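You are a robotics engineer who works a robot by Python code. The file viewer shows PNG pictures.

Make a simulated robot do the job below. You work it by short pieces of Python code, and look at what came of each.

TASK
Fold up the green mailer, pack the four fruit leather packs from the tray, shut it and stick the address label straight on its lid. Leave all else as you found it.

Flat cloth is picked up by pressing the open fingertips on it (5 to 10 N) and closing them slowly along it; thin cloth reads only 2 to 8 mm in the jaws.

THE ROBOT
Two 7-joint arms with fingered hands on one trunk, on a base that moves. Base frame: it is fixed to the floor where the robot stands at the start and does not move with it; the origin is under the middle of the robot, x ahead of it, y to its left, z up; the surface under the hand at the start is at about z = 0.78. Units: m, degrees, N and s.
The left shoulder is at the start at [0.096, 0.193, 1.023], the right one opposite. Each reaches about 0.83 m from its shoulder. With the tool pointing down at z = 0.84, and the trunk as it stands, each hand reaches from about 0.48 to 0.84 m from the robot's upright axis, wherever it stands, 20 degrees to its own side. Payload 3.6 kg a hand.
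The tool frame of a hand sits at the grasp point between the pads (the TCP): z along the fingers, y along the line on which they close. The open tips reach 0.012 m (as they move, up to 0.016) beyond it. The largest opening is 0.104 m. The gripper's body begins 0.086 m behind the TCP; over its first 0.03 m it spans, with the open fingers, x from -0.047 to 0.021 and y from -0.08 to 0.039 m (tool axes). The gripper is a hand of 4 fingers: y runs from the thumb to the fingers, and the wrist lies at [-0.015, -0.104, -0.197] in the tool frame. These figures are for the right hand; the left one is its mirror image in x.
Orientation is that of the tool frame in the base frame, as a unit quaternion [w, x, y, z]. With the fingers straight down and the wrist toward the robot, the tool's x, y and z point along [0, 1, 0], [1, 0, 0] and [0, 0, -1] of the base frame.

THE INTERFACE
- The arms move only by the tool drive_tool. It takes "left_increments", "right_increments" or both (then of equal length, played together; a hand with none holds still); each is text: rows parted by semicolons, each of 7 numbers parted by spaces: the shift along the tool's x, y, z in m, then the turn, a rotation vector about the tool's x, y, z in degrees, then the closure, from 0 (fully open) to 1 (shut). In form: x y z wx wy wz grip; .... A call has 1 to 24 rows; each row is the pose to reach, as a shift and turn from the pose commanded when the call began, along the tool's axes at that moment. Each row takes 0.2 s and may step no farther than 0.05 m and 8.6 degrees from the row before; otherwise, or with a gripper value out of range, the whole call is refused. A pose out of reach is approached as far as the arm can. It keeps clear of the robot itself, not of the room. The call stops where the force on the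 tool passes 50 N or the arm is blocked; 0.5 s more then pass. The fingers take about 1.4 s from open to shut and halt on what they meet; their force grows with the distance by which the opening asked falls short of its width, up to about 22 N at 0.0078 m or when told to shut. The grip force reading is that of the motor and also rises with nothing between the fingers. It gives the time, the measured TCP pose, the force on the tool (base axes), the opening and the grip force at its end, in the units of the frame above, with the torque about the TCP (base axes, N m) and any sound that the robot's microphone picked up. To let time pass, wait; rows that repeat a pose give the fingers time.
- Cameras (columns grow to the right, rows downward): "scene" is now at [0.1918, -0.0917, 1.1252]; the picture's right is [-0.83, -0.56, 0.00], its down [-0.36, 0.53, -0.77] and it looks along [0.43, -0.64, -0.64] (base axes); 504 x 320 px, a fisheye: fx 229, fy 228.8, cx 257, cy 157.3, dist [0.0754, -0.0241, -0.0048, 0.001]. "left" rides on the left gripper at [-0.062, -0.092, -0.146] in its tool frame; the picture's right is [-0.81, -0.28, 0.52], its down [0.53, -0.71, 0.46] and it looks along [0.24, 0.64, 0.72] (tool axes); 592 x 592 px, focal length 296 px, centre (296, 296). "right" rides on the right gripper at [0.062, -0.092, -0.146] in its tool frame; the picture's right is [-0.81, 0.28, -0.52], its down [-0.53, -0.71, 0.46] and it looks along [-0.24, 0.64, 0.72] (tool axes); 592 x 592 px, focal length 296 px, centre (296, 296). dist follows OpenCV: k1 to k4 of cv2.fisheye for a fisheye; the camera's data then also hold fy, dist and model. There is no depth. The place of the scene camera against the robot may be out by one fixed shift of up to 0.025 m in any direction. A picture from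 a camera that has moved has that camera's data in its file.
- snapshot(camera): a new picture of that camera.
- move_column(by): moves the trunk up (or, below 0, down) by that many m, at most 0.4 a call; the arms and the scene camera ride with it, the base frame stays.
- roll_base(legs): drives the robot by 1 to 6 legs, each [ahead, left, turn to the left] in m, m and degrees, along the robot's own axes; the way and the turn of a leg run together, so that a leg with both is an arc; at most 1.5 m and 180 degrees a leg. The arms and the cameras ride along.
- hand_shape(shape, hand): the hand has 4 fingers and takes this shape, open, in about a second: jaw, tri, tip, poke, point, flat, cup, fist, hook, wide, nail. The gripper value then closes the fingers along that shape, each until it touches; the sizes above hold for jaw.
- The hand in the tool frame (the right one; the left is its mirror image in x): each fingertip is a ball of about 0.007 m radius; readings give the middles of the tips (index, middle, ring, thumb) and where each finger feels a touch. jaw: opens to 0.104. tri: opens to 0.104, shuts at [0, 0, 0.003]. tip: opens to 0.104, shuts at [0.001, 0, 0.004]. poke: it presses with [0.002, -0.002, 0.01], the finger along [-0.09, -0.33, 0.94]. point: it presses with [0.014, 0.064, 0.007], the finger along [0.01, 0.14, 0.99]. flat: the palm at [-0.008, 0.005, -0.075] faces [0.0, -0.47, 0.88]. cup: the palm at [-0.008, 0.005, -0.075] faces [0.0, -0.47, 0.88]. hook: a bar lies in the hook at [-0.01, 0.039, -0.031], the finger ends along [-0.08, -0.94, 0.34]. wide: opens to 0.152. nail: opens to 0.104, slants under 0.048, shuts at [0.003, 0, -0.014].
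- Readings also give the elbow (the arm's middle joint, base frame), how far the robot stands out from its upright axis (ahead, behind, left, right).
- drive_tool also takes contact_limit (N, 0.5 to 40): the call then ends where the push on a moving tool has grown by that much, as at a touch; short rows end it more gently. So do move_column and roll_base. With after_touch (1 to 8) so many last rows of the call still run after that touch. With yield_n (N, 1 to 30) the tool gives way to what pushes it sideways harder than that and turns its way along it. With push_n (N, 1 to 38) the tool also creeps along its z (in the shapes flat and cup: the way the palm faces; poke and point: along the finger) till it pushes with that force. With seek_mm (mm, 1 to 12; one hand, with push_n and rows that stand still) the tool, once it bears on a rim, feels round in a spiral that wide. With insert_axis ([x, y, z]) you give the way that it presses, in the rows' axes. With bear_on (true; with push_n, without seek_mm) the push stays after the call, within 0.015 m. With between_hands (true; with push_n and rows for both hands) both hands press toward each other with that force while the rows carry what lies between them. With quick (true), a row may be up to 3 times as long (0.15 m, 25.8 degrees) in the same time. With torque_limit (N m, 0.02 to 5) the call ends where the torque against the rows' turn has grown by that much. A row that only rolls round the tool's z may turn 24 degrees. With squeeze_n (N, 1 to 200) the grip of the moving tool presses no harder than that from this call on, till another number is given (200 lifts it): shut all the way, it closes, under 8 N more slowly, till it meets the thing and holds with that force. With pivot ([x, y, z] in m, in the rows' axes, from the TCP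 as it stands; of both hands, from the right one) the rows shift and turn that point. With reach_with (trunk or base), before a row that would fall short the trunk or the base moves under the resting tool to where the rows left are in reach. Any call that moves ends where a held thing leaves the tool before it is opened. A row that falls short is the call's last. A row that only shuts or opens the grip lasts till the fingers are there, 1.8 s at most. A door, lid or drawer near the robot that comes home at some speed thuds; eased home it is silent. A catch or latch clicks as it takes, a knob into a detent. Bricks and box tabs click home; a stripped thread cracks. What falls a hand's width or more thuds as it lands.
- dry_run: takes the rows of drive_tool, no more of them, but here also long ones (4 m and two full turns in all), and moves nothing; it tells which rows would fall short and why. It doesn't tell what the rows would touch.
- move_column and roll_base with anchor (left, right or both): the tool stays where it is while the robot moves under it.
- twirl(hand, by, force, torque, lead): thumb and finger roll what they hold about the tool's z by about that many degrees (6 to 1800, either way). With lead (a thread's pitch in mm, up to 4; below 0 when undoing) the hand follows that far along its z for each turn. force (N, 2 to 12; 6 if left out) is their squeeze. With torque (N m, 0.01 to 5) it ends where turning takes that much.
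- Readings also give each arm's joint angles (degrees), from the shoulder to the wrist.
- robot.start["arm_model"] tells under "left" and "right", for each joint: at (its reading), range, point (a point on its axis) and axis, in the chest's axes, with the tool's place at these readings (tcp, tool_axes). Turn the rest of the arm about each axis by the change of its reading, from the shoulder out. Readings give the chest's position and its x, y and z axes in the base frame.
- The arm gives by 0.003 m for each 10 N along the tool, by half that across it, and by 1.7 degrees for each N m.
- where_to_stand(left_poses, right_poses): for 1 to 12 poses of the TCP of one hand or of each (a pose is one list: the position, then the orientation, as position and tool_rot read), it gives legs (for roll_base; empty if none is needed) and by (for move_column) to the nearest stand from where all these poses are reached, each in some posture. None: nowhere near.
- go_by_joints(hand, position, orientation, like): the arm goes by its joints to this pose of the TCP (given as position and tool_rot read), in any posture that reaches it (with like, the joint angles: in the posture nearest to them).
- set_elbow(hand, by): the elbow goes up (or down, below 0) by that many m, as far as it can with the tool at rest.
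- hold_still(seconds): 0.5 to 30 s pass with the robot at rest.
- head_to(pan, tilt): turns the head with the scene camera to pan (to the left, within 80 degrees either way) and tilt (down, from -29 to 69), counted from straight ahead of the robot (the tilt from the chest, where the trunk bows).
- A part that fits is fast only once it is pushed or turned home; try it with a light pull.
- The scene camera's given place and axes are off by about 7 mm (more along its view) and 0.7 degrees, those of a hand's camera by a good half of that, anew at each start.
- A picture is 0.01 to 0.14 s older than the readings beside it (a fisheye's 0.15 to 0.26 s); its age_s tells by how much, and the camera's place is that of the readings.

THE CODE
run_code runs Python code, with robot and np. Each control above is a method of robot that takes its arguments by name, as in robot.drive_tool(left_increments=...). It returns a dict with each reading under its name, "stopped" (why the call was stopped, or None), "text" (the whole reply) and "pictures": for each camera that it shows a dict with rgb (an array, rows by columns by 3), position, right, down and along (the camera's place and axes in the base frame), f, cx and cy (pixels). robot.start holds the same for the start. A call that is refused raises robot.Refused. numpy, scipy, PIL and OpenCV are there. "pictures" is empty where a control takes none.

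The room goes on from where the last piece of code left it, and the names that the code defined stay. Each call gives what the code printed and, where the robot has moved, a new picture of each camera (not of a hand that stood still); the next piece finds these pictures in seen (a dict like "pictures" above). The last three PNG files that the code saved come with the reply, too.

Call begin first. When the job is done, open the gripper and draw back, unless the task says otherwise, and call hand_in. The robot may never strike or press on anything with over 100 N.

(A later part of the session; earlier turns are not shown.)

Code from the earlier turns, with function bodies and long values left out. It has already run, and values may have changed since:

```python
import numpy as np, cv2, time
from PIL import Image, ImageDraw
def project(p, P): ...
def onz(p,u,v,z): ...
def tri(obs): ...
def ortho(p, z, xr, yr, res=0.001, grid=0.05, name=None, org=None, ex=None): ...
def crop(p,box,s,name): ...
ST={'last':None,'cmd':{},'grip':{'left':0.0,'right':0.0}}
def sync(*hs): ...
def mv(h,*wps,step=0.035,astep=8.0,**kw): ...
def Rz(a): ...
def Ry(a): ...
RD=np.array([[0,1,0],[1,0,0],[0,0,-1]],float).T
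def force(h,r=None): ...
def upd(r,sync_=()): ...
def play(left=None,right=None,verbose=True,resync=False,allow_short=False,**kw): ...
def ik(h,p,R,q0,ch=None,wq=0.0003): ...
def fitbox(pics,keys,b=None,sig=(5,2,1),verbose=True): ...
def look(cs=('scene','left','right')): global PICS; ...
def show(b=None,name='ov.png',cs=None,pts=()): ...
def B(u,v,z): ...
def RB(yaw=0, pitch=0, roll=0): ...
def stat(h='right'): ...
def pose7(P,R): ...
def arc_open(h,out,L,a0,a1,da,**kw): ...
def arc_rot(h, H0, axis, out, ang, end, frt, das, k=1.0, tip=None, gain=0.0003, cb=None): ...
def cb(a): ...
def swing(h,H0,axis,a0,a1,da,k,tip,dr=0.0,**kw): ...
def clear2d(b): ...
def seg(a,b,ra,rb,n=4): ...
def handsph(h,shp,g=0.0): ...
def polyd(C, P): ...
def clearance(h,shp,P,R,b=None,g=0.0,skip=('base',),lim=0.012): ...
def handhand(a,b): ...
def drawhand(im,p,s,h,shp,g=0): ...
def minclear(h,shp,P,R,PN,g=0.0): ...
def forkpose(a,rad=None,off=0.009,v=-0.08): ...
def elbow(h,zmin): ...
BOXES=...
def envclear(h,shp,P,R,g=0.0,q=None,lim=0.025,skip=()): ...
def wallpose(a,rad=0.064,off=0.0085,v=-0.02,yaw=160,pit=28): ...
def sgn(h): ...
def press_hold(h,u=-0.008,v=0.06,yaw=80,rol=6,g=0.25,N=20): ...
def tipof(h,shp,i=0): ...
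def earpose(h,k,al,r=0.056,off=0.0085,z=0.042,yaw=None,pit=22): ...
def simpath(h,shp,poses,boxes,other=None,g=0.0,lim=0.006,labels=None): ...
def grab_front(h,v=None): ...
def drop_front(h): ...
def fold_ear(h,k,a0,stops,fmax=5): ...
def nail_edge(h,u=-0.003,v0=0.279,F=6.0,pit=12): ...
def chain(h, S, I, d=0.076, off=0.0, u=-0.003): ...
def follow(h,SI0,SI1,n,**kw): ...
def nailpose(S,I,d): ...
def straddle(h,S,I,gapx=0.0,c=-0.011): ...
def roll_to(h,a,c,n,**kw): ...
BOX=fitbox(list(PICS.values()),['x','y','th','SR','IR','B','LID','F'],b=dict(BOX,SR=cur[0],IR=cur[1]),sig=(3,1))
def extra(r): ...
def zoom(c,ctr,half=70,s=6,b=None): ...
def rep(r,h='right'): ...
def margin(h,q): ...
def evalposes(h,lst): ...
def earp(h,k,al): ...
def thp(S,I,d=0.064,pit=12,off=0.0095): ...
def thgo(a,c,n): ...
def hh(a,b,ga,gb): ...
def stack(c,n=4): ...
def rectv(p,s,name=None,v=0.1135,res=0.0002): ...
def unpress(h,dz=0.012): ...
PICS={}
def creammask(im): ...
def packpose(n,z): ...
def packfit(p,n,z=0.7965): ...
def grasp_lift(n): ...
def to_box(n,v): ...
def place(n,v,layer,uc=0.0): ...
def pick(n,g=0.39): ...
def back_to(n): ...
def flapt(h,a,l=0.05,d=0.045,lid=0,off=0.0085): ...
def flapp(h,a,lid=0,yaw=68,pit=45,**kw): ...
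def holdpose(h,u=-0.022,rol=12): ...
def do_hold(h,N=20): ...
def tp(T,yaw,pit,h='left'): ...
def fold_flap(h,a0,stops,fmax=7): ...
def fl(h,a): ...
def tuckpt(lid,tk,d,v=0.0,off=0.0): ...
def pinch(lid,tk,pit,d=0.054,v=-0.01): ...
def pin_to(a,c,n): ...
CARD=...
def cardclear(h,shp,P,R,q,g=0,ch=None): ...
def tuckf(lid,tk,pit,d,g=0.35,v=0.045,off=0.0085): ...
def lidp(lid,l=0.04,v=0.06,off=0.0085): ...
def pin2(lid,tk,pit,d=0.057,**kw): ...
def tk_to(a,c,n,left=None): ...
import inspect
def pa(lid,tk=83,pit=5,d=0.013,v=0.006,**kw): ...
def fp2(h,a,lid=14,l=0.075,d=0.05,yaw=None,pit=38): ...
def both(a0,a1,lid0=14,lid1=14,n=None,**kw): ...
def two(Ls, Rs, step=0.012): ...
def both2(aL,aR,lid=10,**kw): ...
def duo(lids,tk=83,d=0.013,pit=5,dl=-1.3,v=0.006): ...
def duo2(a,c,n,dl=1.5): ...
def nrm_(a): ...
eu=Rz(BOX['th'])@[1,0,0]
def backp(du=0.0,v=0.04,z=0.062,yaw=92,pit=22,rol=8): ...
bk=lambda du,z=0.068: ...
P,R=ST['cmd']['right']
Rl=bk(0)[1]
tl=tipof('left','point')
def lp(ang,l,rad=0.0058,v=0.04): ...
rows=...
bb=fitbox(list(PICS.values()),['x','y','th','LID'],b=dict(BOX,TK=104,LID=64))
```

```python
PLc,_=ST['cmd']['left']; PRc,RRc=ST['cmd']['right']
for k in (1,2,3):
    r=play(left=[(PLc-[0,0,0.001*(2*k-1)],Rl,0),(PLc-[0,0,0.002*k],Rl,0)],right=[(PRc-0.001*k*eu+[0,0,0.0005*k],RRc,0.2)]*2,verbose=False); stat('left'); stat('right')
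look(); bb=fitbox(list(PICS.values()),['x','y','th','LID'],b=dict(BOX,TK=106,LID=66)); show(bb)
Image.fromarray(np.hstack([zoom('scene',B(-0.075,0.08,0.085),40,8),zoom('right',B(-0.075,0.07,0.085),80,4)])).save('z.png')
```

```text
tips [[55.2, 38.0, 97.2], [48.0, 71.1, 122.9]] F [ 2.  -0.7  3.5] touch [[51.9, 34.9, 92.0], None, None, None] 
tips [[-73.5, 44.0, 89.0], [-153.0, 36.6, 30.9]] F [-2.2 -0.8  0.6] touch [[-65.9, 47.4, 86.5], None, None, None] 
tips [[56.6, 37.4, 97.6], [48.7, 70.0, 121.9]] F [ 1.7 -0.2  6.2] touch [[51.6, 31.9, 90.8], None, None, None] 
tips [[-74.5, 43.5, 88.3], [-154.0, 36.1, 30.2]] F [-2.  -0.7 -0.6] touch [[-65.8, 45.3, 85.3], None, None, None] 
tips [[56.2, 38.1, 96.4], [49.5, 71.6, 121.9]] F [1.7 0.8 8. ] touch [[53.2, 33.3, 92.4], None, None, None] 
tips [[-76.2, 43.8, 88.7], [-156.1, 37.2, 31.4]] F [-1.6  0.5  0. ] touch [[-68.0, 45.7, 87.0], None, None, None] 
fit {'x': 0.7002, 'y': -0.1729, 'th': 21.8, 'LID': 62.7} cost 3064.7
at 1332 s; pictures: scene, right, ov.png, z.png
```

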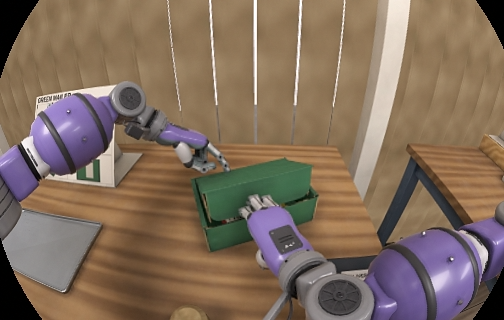

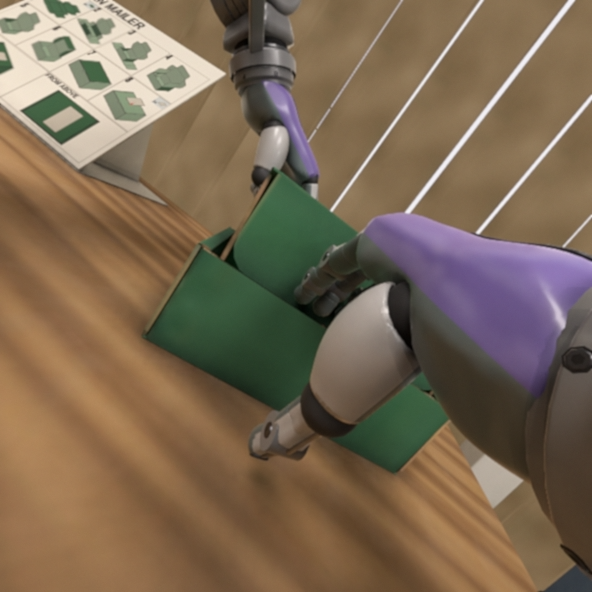

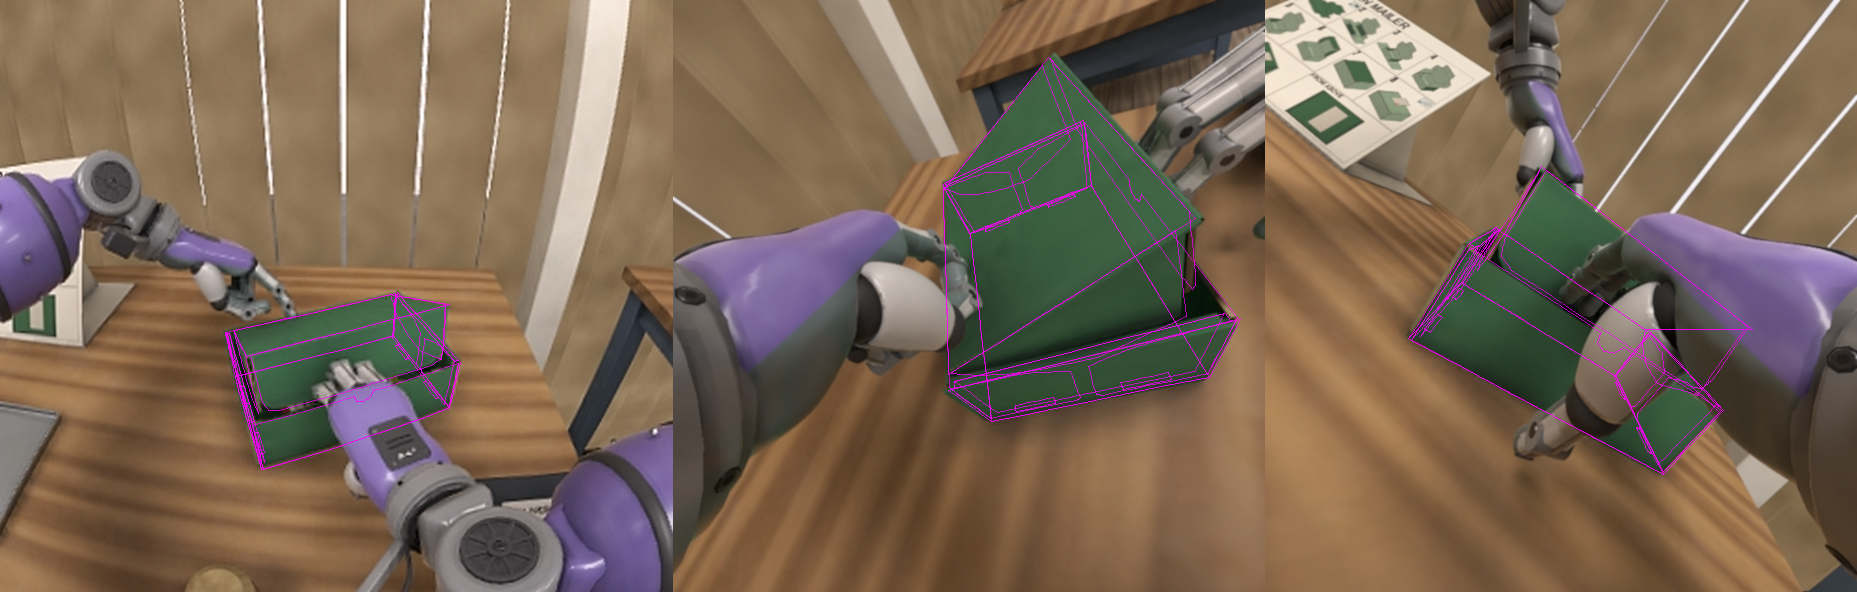

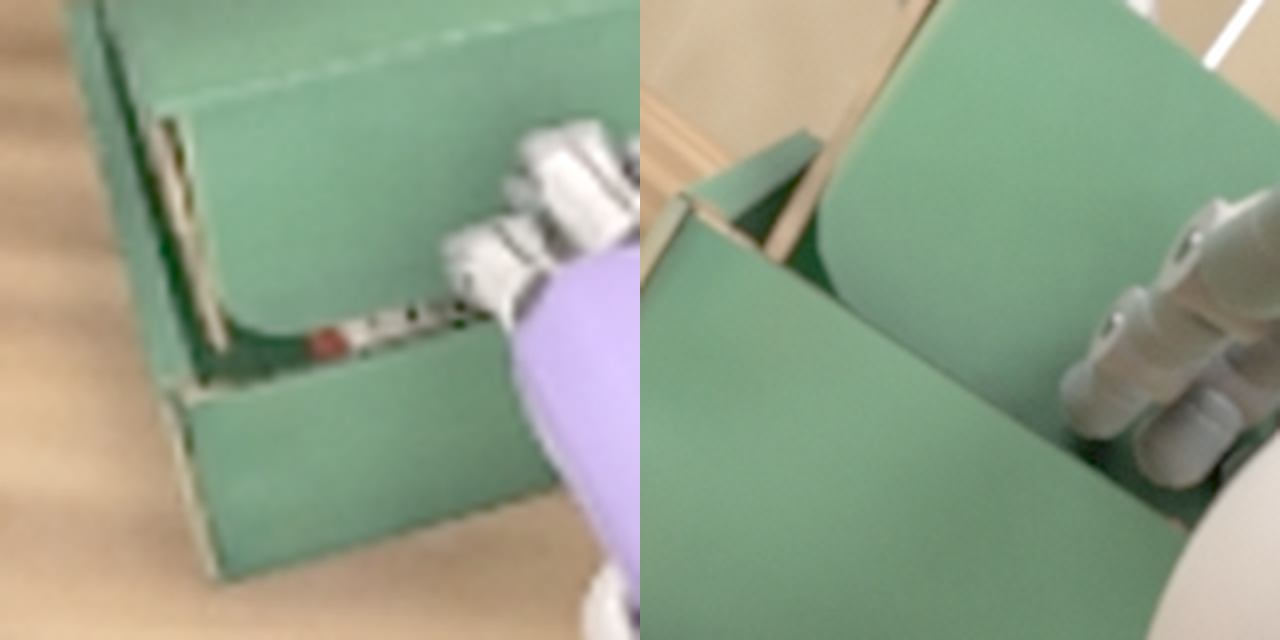

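```python
PLc,_=ST['cmd']['left']; PRc,RRc=ST['cmd']['right']
for k in (1,2,3):
    r=play(left=[(PLc-[0,0,0.001*(2*k-1)]-0.0005*k*eu,Rl,0),(PLc-[0,0,0.002*k]-0.0005*k*eu,Rl,0)],right=[(PRc-0.0007*k*eu,RRc,0.2)]*2,verbose=False); stat('left'); stat('right')
look(); bb=fitbox(list(PICS.values()),['x','y','th','LID'],b=dict(BOX,TK=104,LID=66)); show(bb)
Image.fromarray(np.hstack([zoom('scene',B(-0.075,0.08,0.085),40,8),zoom('right',B(-0.075,0.07,0.085),80,4)])).save('z.png')
```

```text
tips [[55.2, 38.8, 97.1], [47.6, 71.5, 121.3]] F [1.7 0.7 9.6] touch [[50.9, 32.3, 91.0], None, None, None] 
tips [[-75.6, 43.4, 89.2], [-156.2, 36.7, 31.1]] F [-1.8  0.2 -0.2] touch [[-69.7, 46.6, 86.2], None, None, None] 
tips [[52.6, 38.3, 94.0], [46.2, 70.8, 119.6]] F [ 2.7  0.6 10.4] touch [[49.8, 33.1, 90.1], None, None, None] 
tips [[-77.5, 43.6, 88.4], [-156.3, 36.8, 31.1]] F [-2.7 -0.2 -1. ] touch [[-69.4, 44.2, 85.7], None, None, None] 
tips [[54.7, 38.3, 93.5], [48.3, 70.8, 119.0]] F [ 0.9  1.5 11.5] touch [[51.1, 32.9, 89.6], None, None, None] 
tips [[-77.6, 45.7, 88.2], [-158.4, 38.3, 31.9]] F [-3.4 -0.8 -0.8] touch [[-70.9, 45.1, 86.8], None, None, None] 
fit {'x': 0.6997, 'y': -0.1718, 'th': 21.5, 'LID': 68.5} cost 2841.9
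at 1334 s; pictures: scene, left, ov.png, z.png
```

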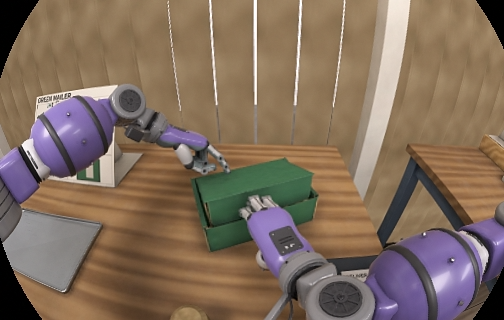

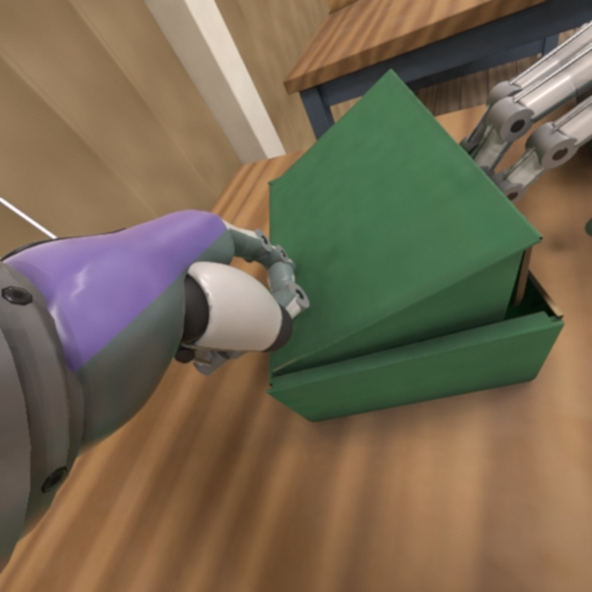

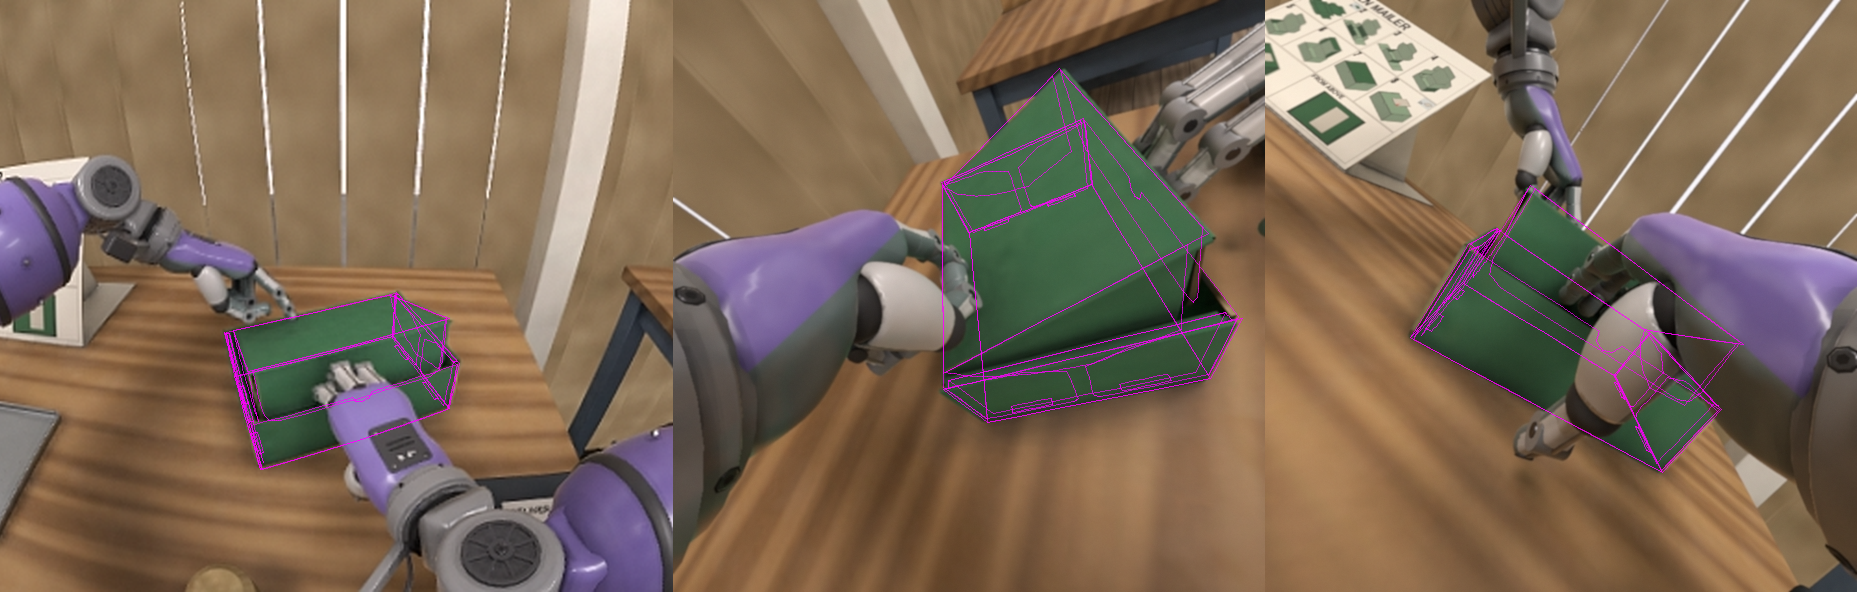

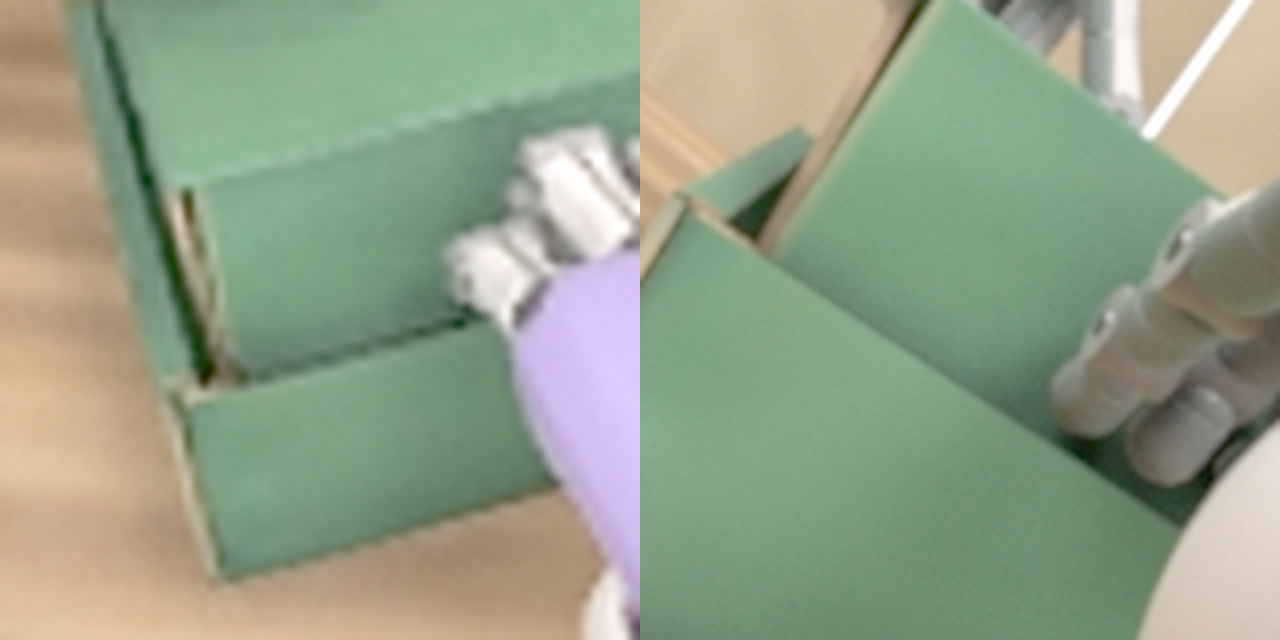

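```python
BOX.update(x=0.7002,y=-0.1718,th=21.5,LID=68.5,TK=99)
ev=Rz(BOX['th'])@[0,1,0]; eu=Rz(BOX['th'])@[1,0,0]
PRc,RRc=ST['cmd']['right']
mv('right',(PRc-0.016*eu+[0,0,0.004],RRc,0.2),step=0.004,verbose=False); stat('right'); stat('left')
mv('right',(PRc-0.016*eu+[0,0,0.05]-0.02*ev,RB(0,25),0.2),verbose=False); stat('right')
look(); bb=fitbox(list(PICS.values()),['x','y','th','LID'],b=dict(BOX,TK=97,LID=72)); show(bb)
```

```text
tips [[-89.5, 45.3, 93.1], [-169.2, 38.7, 35.4]] F [-0.8 -1.2 -0.4] touch None 
tips [[55.3, 39.0, 89.6], [49.3, 71.3, 115.5]] F [ 0.1 -1.   6.8] touch [[53.7, 36.3, 85.1], None, None, None] 
tips [[-85.2, 26.3, 128.5], [-175.1, 20.7, 88.4]] F [ 0.1  0.6 -0.5] touch None 
fit {'x': 0.6991, 'y': -0.171, 'th': 21.2, 'LID': 78.5} cost 1075.1
at 1337 s; pictures: scene, right, left, ov.png
```

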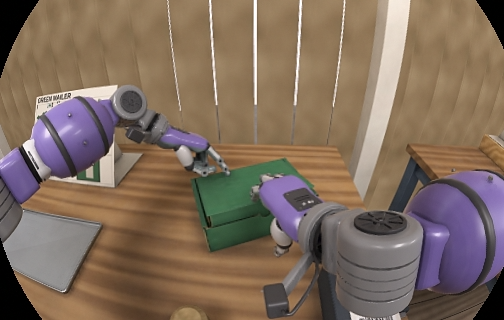

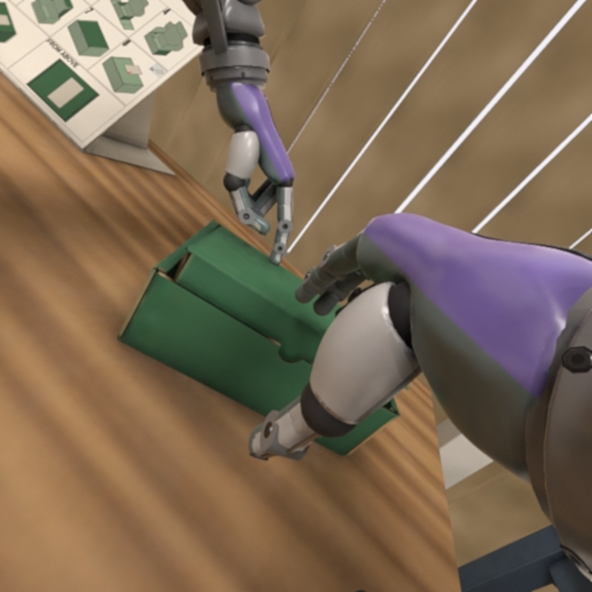

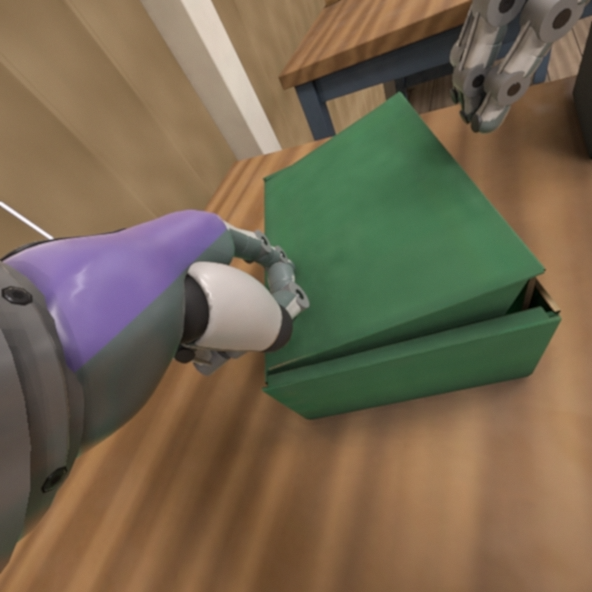

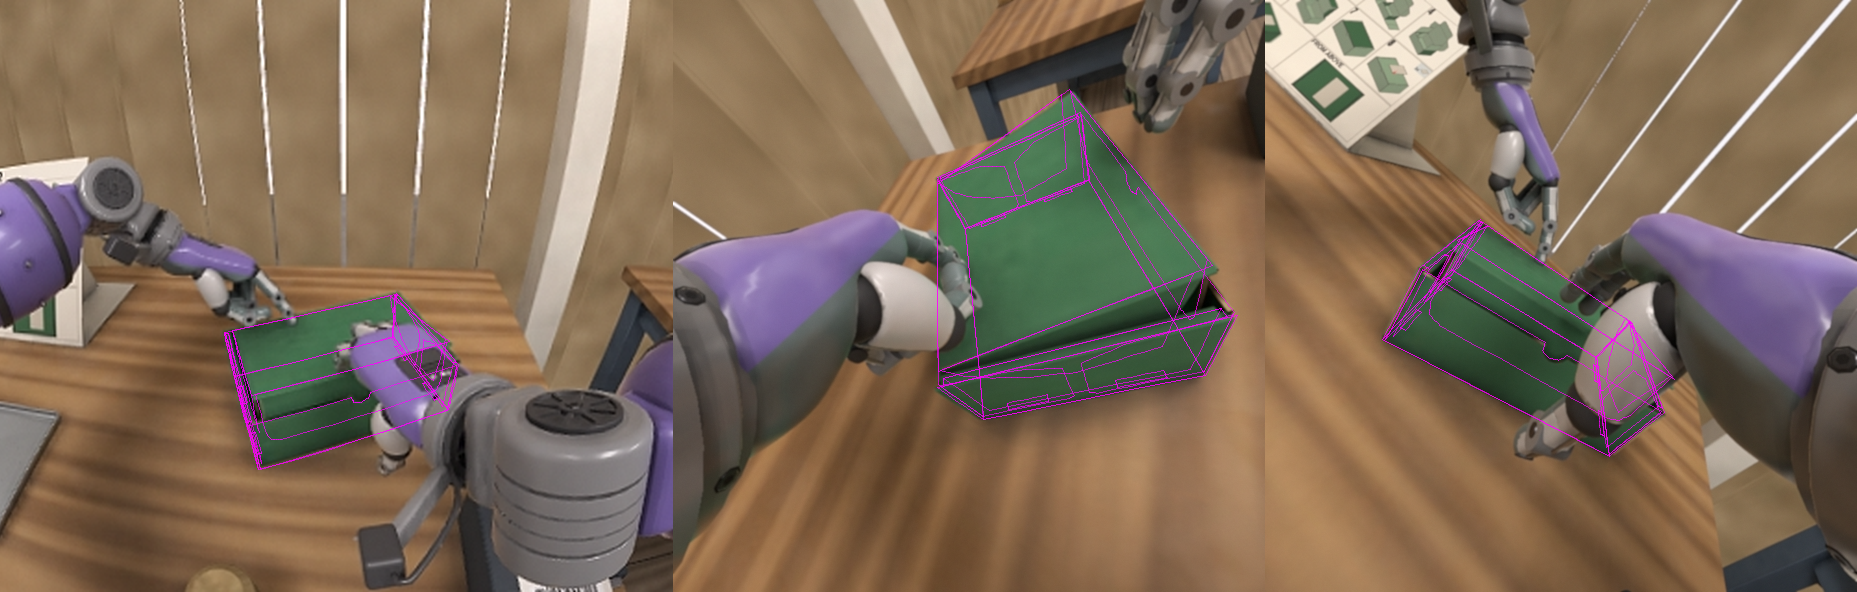

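```python
BOX.update({k:bb[k] for k in ('x','y','th','LID')})
def lidf(z,u=-0.052,v=0.006,pit=6,g=0.3):
    R=RB(0,pit); w=0.007+0.052*(1-g); return B(u,v,z)-R@[0,w,0.0035],R,g
mv('right',lidf(0.135),lidf(0.118),verbose=False); stat('right')
for z_ in (0.108,0.098,0.092,0.088,0.085):
    r=mv('right',lidf(z_),step=0.003,verbose=False); print(z_,end=' '); rep(r); stat('left')
    if force('right')[2]>7: break
look(); bb=fitbox(list(PICS.values()),['x','y','th','LID'],b=dict(BOX,TK=90,LID=89)); show(bb)
```

```text
tips [[-51.5, 12.2, 116.3], [-140.4, 7.4, 109.0]] F [ 0.  -0.6  0.5] touch None 
0.108 gap 0.074 gf 0.0 {} tips [[-50.8, 11.4, 107.0], [-139.7, 6.6, 99.5]] F [ 0.7  0.6 -0.9] touch None 
tips [[56.5, 37.7, 88.7], [49.8, 70.3, 114.1]] F [-0.1 -0.6  5. ] touch [[56.5, 35.7, 83.4], None, None, None] 
0.098 gap 0.074 gf 0.0 {} tips [[-50.8, 11.1, 96.7], [-139.7, 6.3, 89.4]] F [ 0.  -0.4  0.1] touch None 
tips [[56.0, 37.8, 87.5], [49.5, 70.3, 113.2]] F [-0.1 -1.8  5.2] touch [[57.8, 34.5, 81.6], None, None, None] 
0.092 gap 0.0741 gf 0.0 {} tips [[-51.8, 12.2, 90.1], [-140.7, 7.4, 82.6]] F [-0.4 -0.   0.5] touch [None, [-51.4, -0.8, 80.7], None, None] 
tips [[56.3, 39.1, 86.1], [49.6, 70.4, 112.7]] F [ 0.5 -0.4  3.7] touch [[57.9, 36.9, 80.2], None, None, None] 
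0.088 gap 0.0738 gf 0.1 {} tips [[-50.8, 11.5, 86.2], [-139.7, 6.7, 78.7]] F [ 0.3 -0.2  1.6] touch [None, [-50.2, -1.1, 78.0], None, None] 
tips [[56.4, 39.1, 85.1], [49.9, 72.0, 111.4]] F [-1.  -0.6  1.8] touch [[58.6, 37.2, 80.7], None, None, None] 
0.085 gap 0.0743 gf 0.1 {} tips [[-51.7, 12.3, 85.2], [-140.6, 7.5, 77.6]] F [-0.7 -0.6  1.3] touch [None, [-51.4, -2.5, 77.0], None, None] 
tips [[56.6, 39.3, 84.7], [50.1, 72.1, 111.1]] F [-0.8 -0.8  2.7] touch [[58.3, 37.3, 79.5], None, None, None] 
fit {'x': 0.7009, 'y': -0.1707, 'th': 21.2, 'LID': 86.4} cost 297.5
at 1344 s; pictures: scene, right, left, ov.png
```

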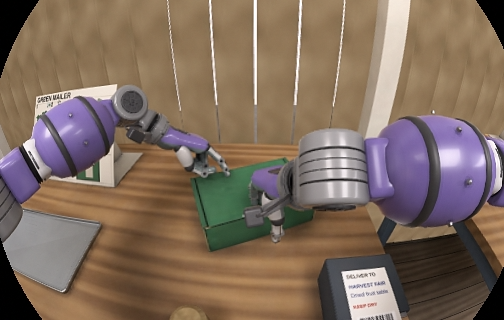

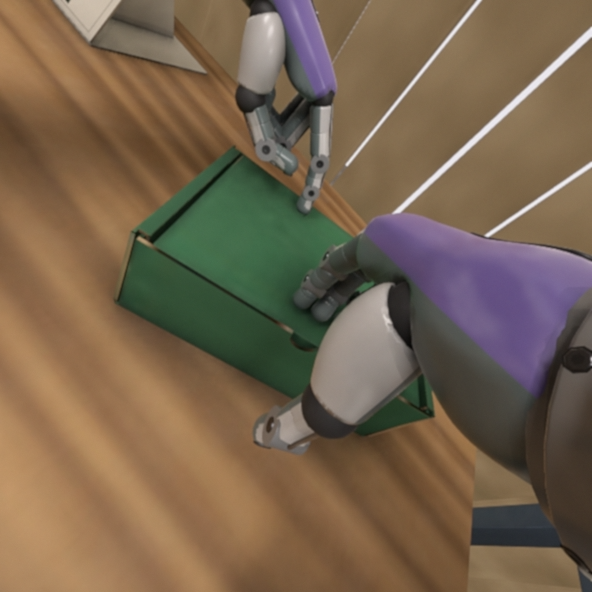

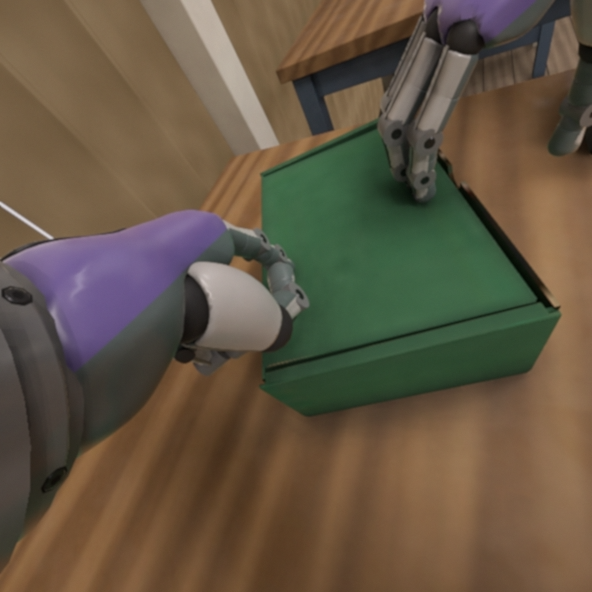

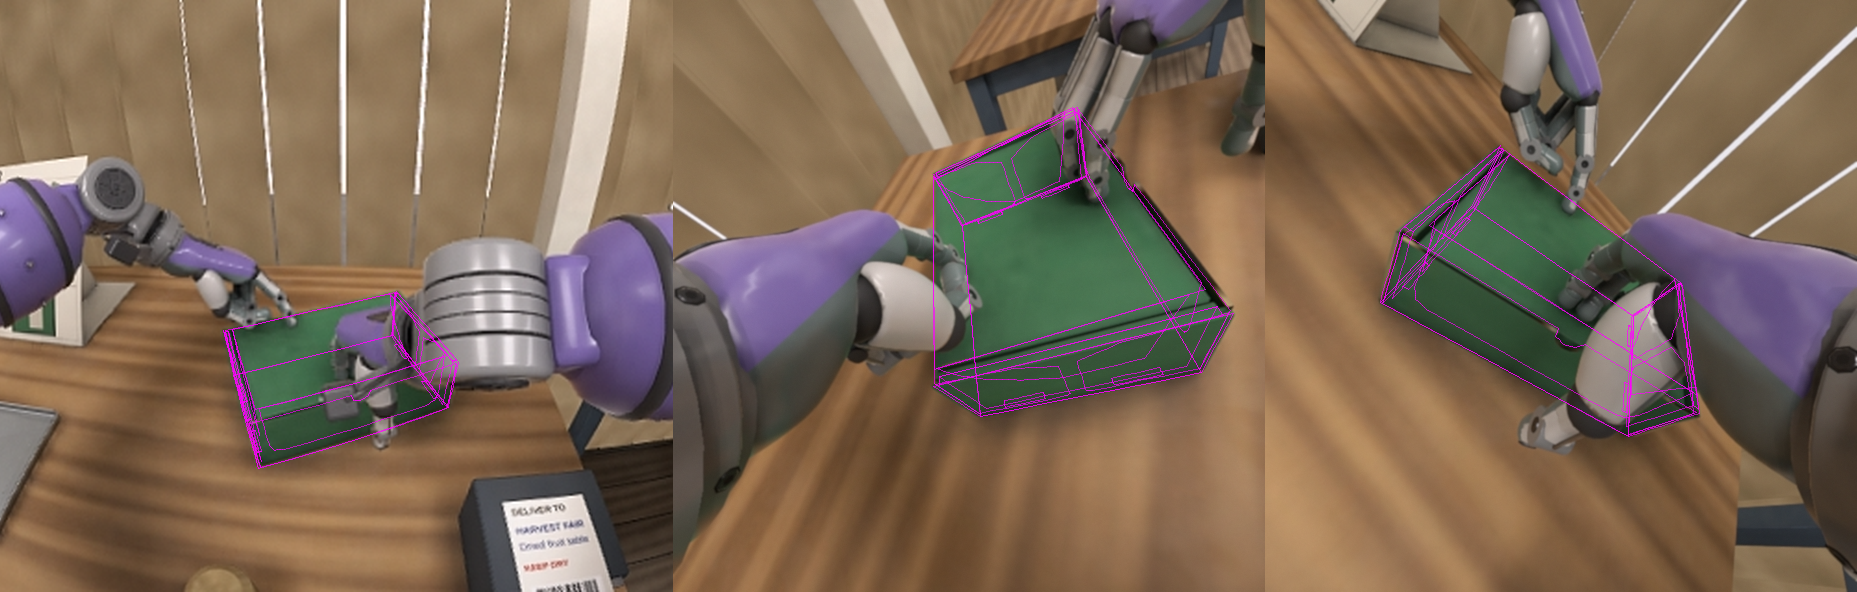

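```python
for z_ in (0.083,0.081,0.079,0.077):
    r=mv('right',lidf(z_),step=0.001,verbose=False); print(z_,end=' '); rep(r)
    if force('right')[2]>5: break
r=robot.hold_still(seconds=10); upd(r,()) if False else None
print(r['text'][:1500])
look(); show(dict(BOX,LID=92))
```

```text
0.083 gap 0.0743 gf 0.1 {} tips [[-51.8, 12.4, 84.9], [-140.7, 7.6, 77.2]] F [-0.3 -0.1  2.1] touch [None, [-51.2, -2.4, 76.7], None, None] 
0.081 gap 0.0739 gf 0.1 {} tips [[-51.6, 12.8, 83.9], [-140.4, 8.0, 75.3]] F [-0.9  0.5  5.6] touch [None, [-51.6, -1.5, 77.4], None, None] 
clock: 1354.9
left_position: [0.6372, -0.3236, 0.8629]
left_tool_rot: [0.015, 0.992, 0.101, -0.073]
left_force: [0.9, -0.3, 2.1]
left_mean force: [-0.07, 0.0, 1.99]
left_moment: [-0.15, 0.0, 0.02]
left_finger_gap: 0.0
left_grip_force: 0.0
left_shape: point
left_fingertips: [[-0.0139, 0.0635, 0.0005], [0.011, -0.0078, -0.0572], [0.025, -0.0098, -0.0634], [-0.0172, 0.0299, -0.0265]]
left_touch: [[-0.0116, 0.0639, 0.0048], -, -, -]
left_joint angles: [114.4, 38.4, -77.1, 68.8, 105.6, -63.5, -28.9]
left_elbow: [0.459, -0.0003, 1.0398]
right_position: [0.4841, -0.4159, 0.8634]
right_tool_rot: [0.041, 0.715, 0.697, 0.04]
right_force: [-0.6, 0.6, 6.7]
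right_mean force: [-0.75, 0.55, 6.84]
right_moment: [-0.08, -0.3, 0.02]
right_finger_gap: 0.0741
right_grip_force: 0.0
right_shape: jaw
right_fingertips: [[0.0056, 0.0446, 0.0041], [-0.0108, 0.0427, 0.0035], [-0.0272, 0.0442, -0.0001], [0.0006, -0.0446, 0.0026]]
right_touch: [-, [-0.009, 0.0445, 0.0123], -, -]
right_joint angles: [123.3, 35.8, -94.9, 119.3, 45.8, -68.2, 72.3]
right_elbow: [0.1975, -0.6658, 1.0674]
trunk travel left (down, up): [-0.307, 0.23]
robot x, y, heading: [-0.0, -0.2053, -22.6]
stands out: [0.699, 0.284, 0.434, 0.413]
chest position: [0.0645, -0.2314, 1.087]
chest axes: [[0.7664, -0.3181, -0.5581], [0.3833, 0.9236, 0.0], [0.5154, -0.2139, 0.8298]]
head pan, tilt: [0.0, 33.1]
at 1355 s; pictures: scene, left, ov.png
```

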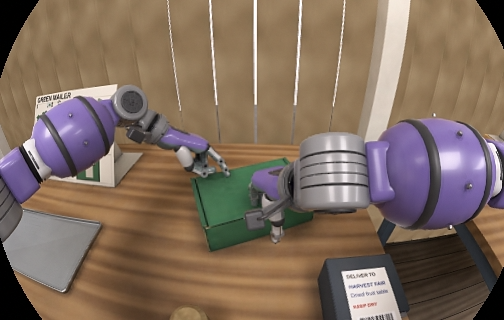

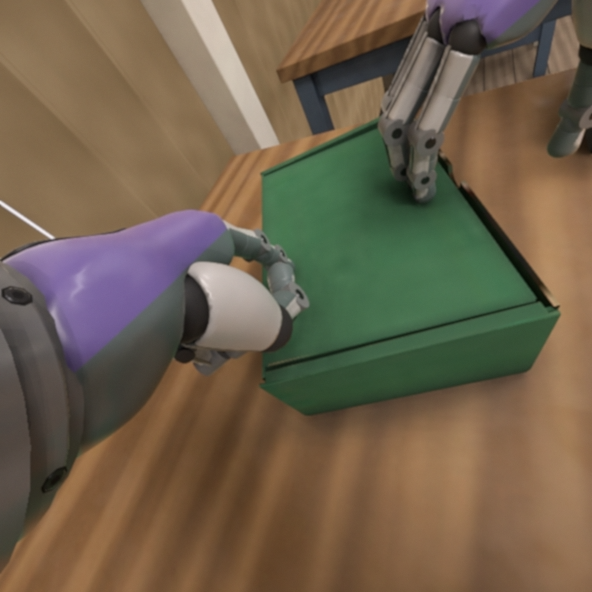

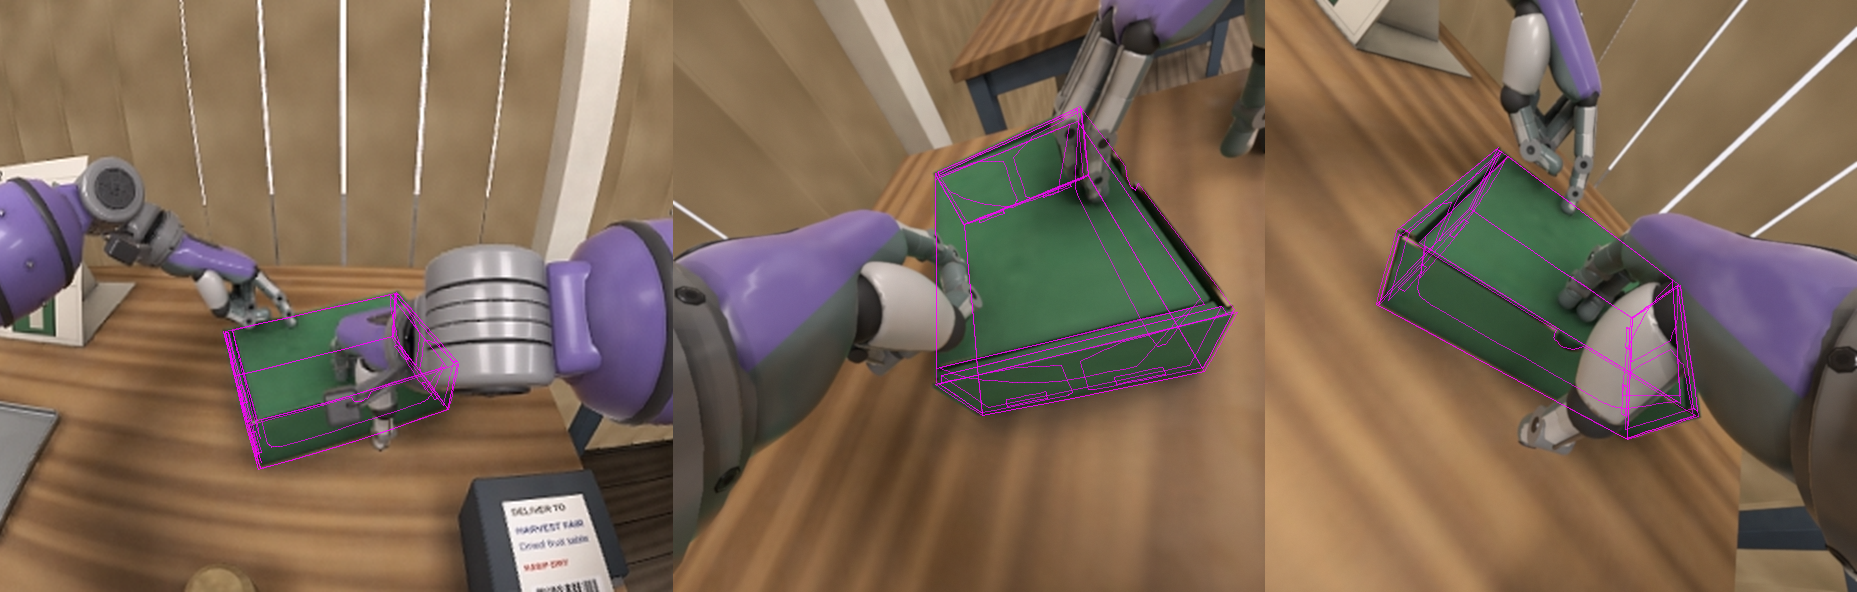

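```python
sync('left'); P,R=ST['cmd']['left']
mv('left',(P+[0,0,0.02],R,0),step=0.005,verbose=False); stat('left')
for z_ in (0.085,0.088,0.092,0.10):
    r=mv('right',lidf(z_),step=0.002,verbose=False); print(z_,end=' '); rep(r)
look()
Image.fromarray(np.hstack([zoom('left',B(-0.05,0.1,0.08),110,3),zoom('right',B(-0.06,0.08,0.08),110,3)])).save('z.png')
```

```text
tips [[57.1, 38.2, 103.8], [50.2, 71.4, 130.6]] F [-0.5  0.2 -0.7] touch None 
0.085 gap 0.0741 gf 0.1 {} tips [[-50.1, 11.7, 84.0], [-139.0, 6.9, 76.3]] F [ 0.1 -0.3  1.7] touch [None, [-50.4, -2.5, 75.9], None, None] 
0.088 gap 0.0744 gf 0.0 {} tips [[-50.9, 12.4, 85.8], [-139.8, 7.6, 78.3]] F [ 0.3 -0.2  0.5] touch None 
0.092 gap 0.0744 gf 0.0 {} tips [[-50.9, 13.0, 90.1], [-139.8, 8.2, 82.6]] F [-0.4 -0.2  0. ] touch None 
0.1 gap 0.0744 gf 0.1 {} tips [[-51.6, 11.5, 98.8], [-140.5, 6.7, 91.3]] F [ 0.5 -0.1 -1. ] touch None
at 1359 s; pictures: scene, right, left, z.png
```

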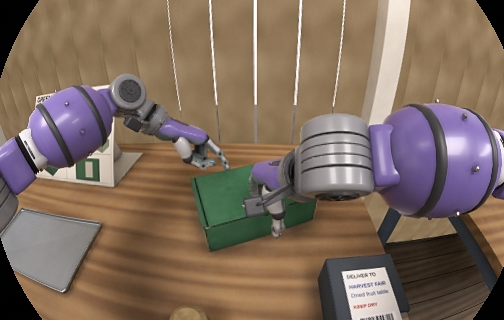

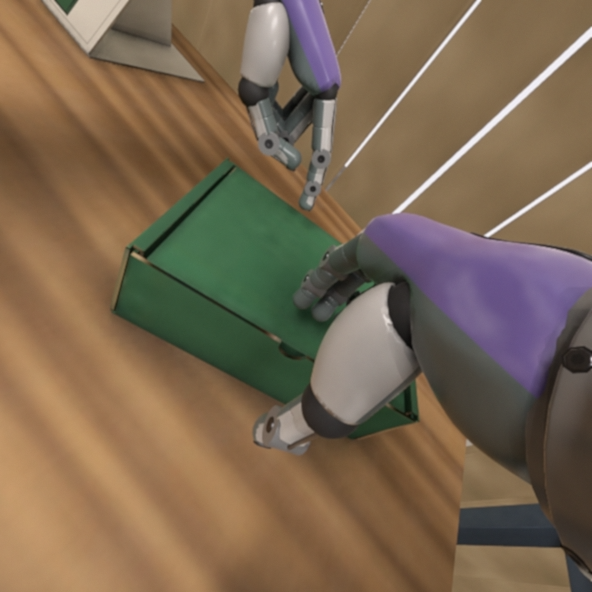

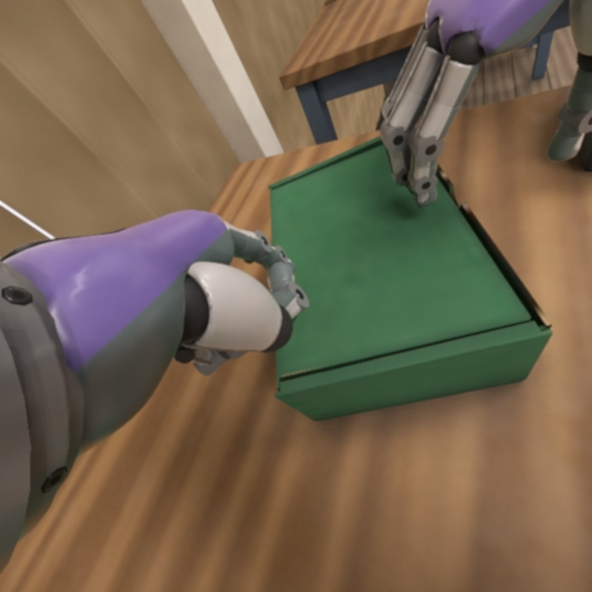

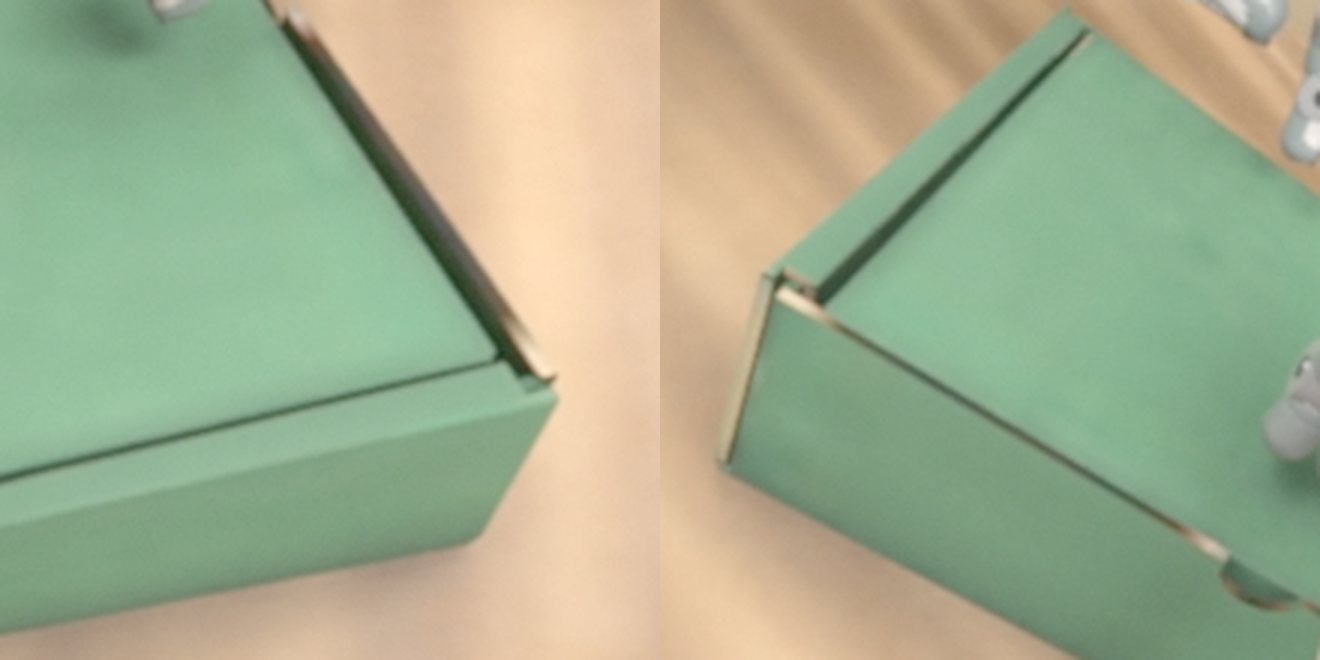

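```python
BOX.update(x=0.7007,y=-0.171,th=21.3,LID=91,TK=88)
P,R=ST['cmd']['left']
mv('left',(P+[0,0,0.06],R,0),(np.array([0.62,0.08,1.0]),Rz(-10)@Ry(-15)@RD,0),verbose=False)
P,R=ST['cmd']['right']
mv('right',(P+[0,0,0.06],R,0.3),(np.array([0.66,-0.36,1.0]),Rz(0)@Ry(10)@RD,0.3),verbose=False)
look()
print(BOXES); print(CARD)
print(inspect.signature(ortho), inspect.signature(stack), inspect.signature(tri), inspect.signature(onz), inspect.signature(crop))
```

```text
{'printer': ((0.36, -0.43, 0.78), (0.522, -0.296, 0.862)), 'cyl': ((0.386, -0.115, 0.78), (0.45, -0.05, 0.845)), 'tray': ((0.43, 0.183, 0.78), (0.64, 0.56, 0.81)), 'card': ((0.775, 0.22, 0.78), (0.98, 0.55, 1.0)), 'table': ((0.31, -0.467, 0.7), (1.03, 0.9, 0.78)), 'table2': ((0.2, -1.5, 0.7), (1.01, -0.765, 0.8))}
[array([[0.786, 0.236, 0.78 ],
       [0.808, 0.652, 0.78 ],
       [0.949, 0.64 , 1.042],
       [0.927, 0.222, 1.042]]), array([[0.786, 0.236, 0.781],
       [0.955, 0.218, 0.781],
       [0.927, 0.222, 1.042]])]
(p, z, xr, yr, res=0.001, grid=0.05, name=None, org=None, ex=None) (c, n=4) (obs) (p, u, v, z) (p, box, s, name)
at 1364 s; pictures: scene, right, left
```

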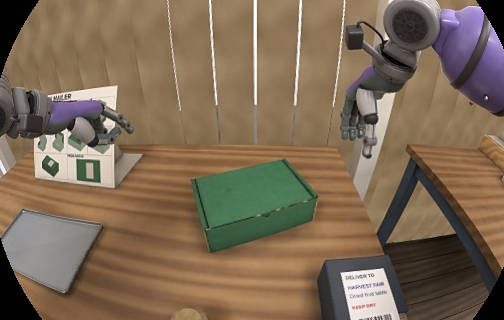

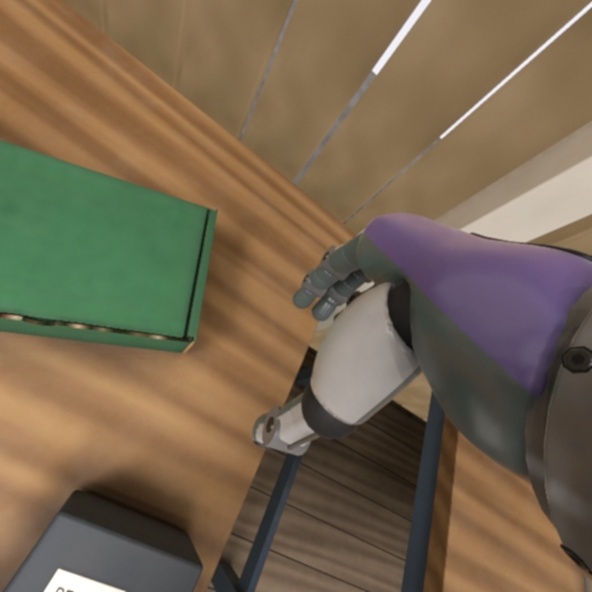

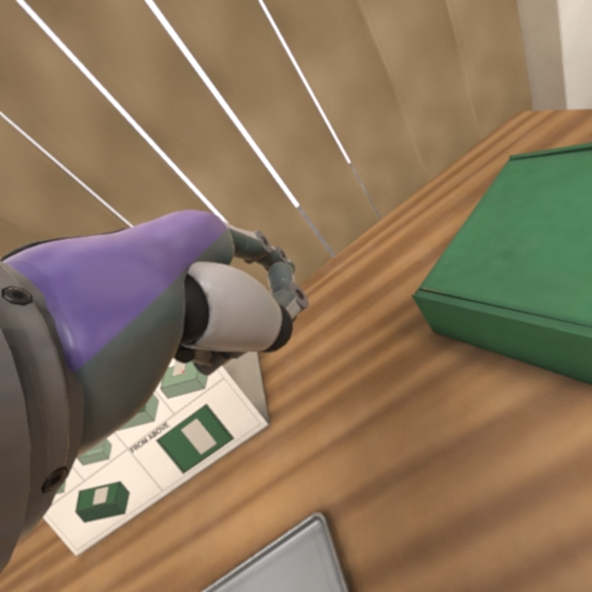

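```python
Pv,Rv=np.array([0.67,0.33,0.90]),Rz(42)@Ry(-22)@RD
q,e1,_=ik('left',Pv,Rv,ST['last']['left_joint angles']); print(np.round(q),e1,cardclear('left','point',Pv,Rv,q),envclear('left','point',Pv,Rv,q=q))
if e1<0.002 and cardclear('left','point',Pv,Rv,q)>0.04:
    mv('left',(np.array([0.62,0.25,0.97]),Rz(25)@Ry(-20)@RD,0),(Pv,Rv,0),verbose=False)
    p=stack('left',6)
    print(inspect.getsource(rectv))
```

```text
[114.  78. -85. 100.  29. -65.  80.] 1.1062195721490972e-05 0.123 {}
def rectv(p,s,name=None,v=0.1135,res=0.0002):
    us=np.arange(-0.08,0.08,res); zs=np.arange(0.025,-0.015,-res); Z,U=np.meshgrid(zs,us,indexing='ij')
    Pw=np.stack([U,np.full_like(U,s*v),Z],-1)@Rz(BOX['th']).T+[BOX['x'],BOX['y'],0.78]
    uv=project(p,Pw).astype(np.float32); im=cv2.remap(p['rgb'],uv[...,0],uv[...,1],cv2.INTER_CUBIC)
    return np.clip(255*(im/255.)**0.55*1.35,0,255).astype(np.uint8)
at 1366 s; pictures: scene, left
```

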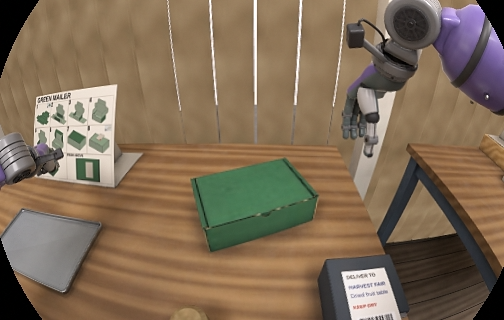

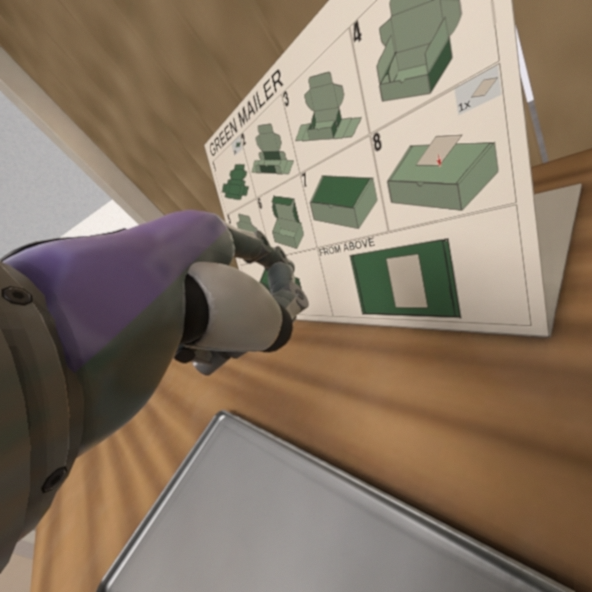

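```python
import cv2
Q=CARD[0]; ex_=(Q[0]-Q[1]); ex_/=np.linalg.norm(ex_); ey_=(Q[3]-Q[0]); ey_/=np.linalg.norm(ey_)
res=0.00025
S_,T_=np.meshgrid(np.arange(-0.23,0.0,res),np.arange(0.20,-0.01,-res))
Pw=Q[0]+S_[...,None]*ex_+T_[...,None]*ey_
uv=project(p,Pw).astype(np.float32); im=cv2.remap(p['rgb'].astype(np.uint8),uv[...,0],uv[...,1],cv2.INTER_CUBIC)
Image.fromarray(im).save('card.png')
```

```text
at 1366 s; pictures: card.png
```

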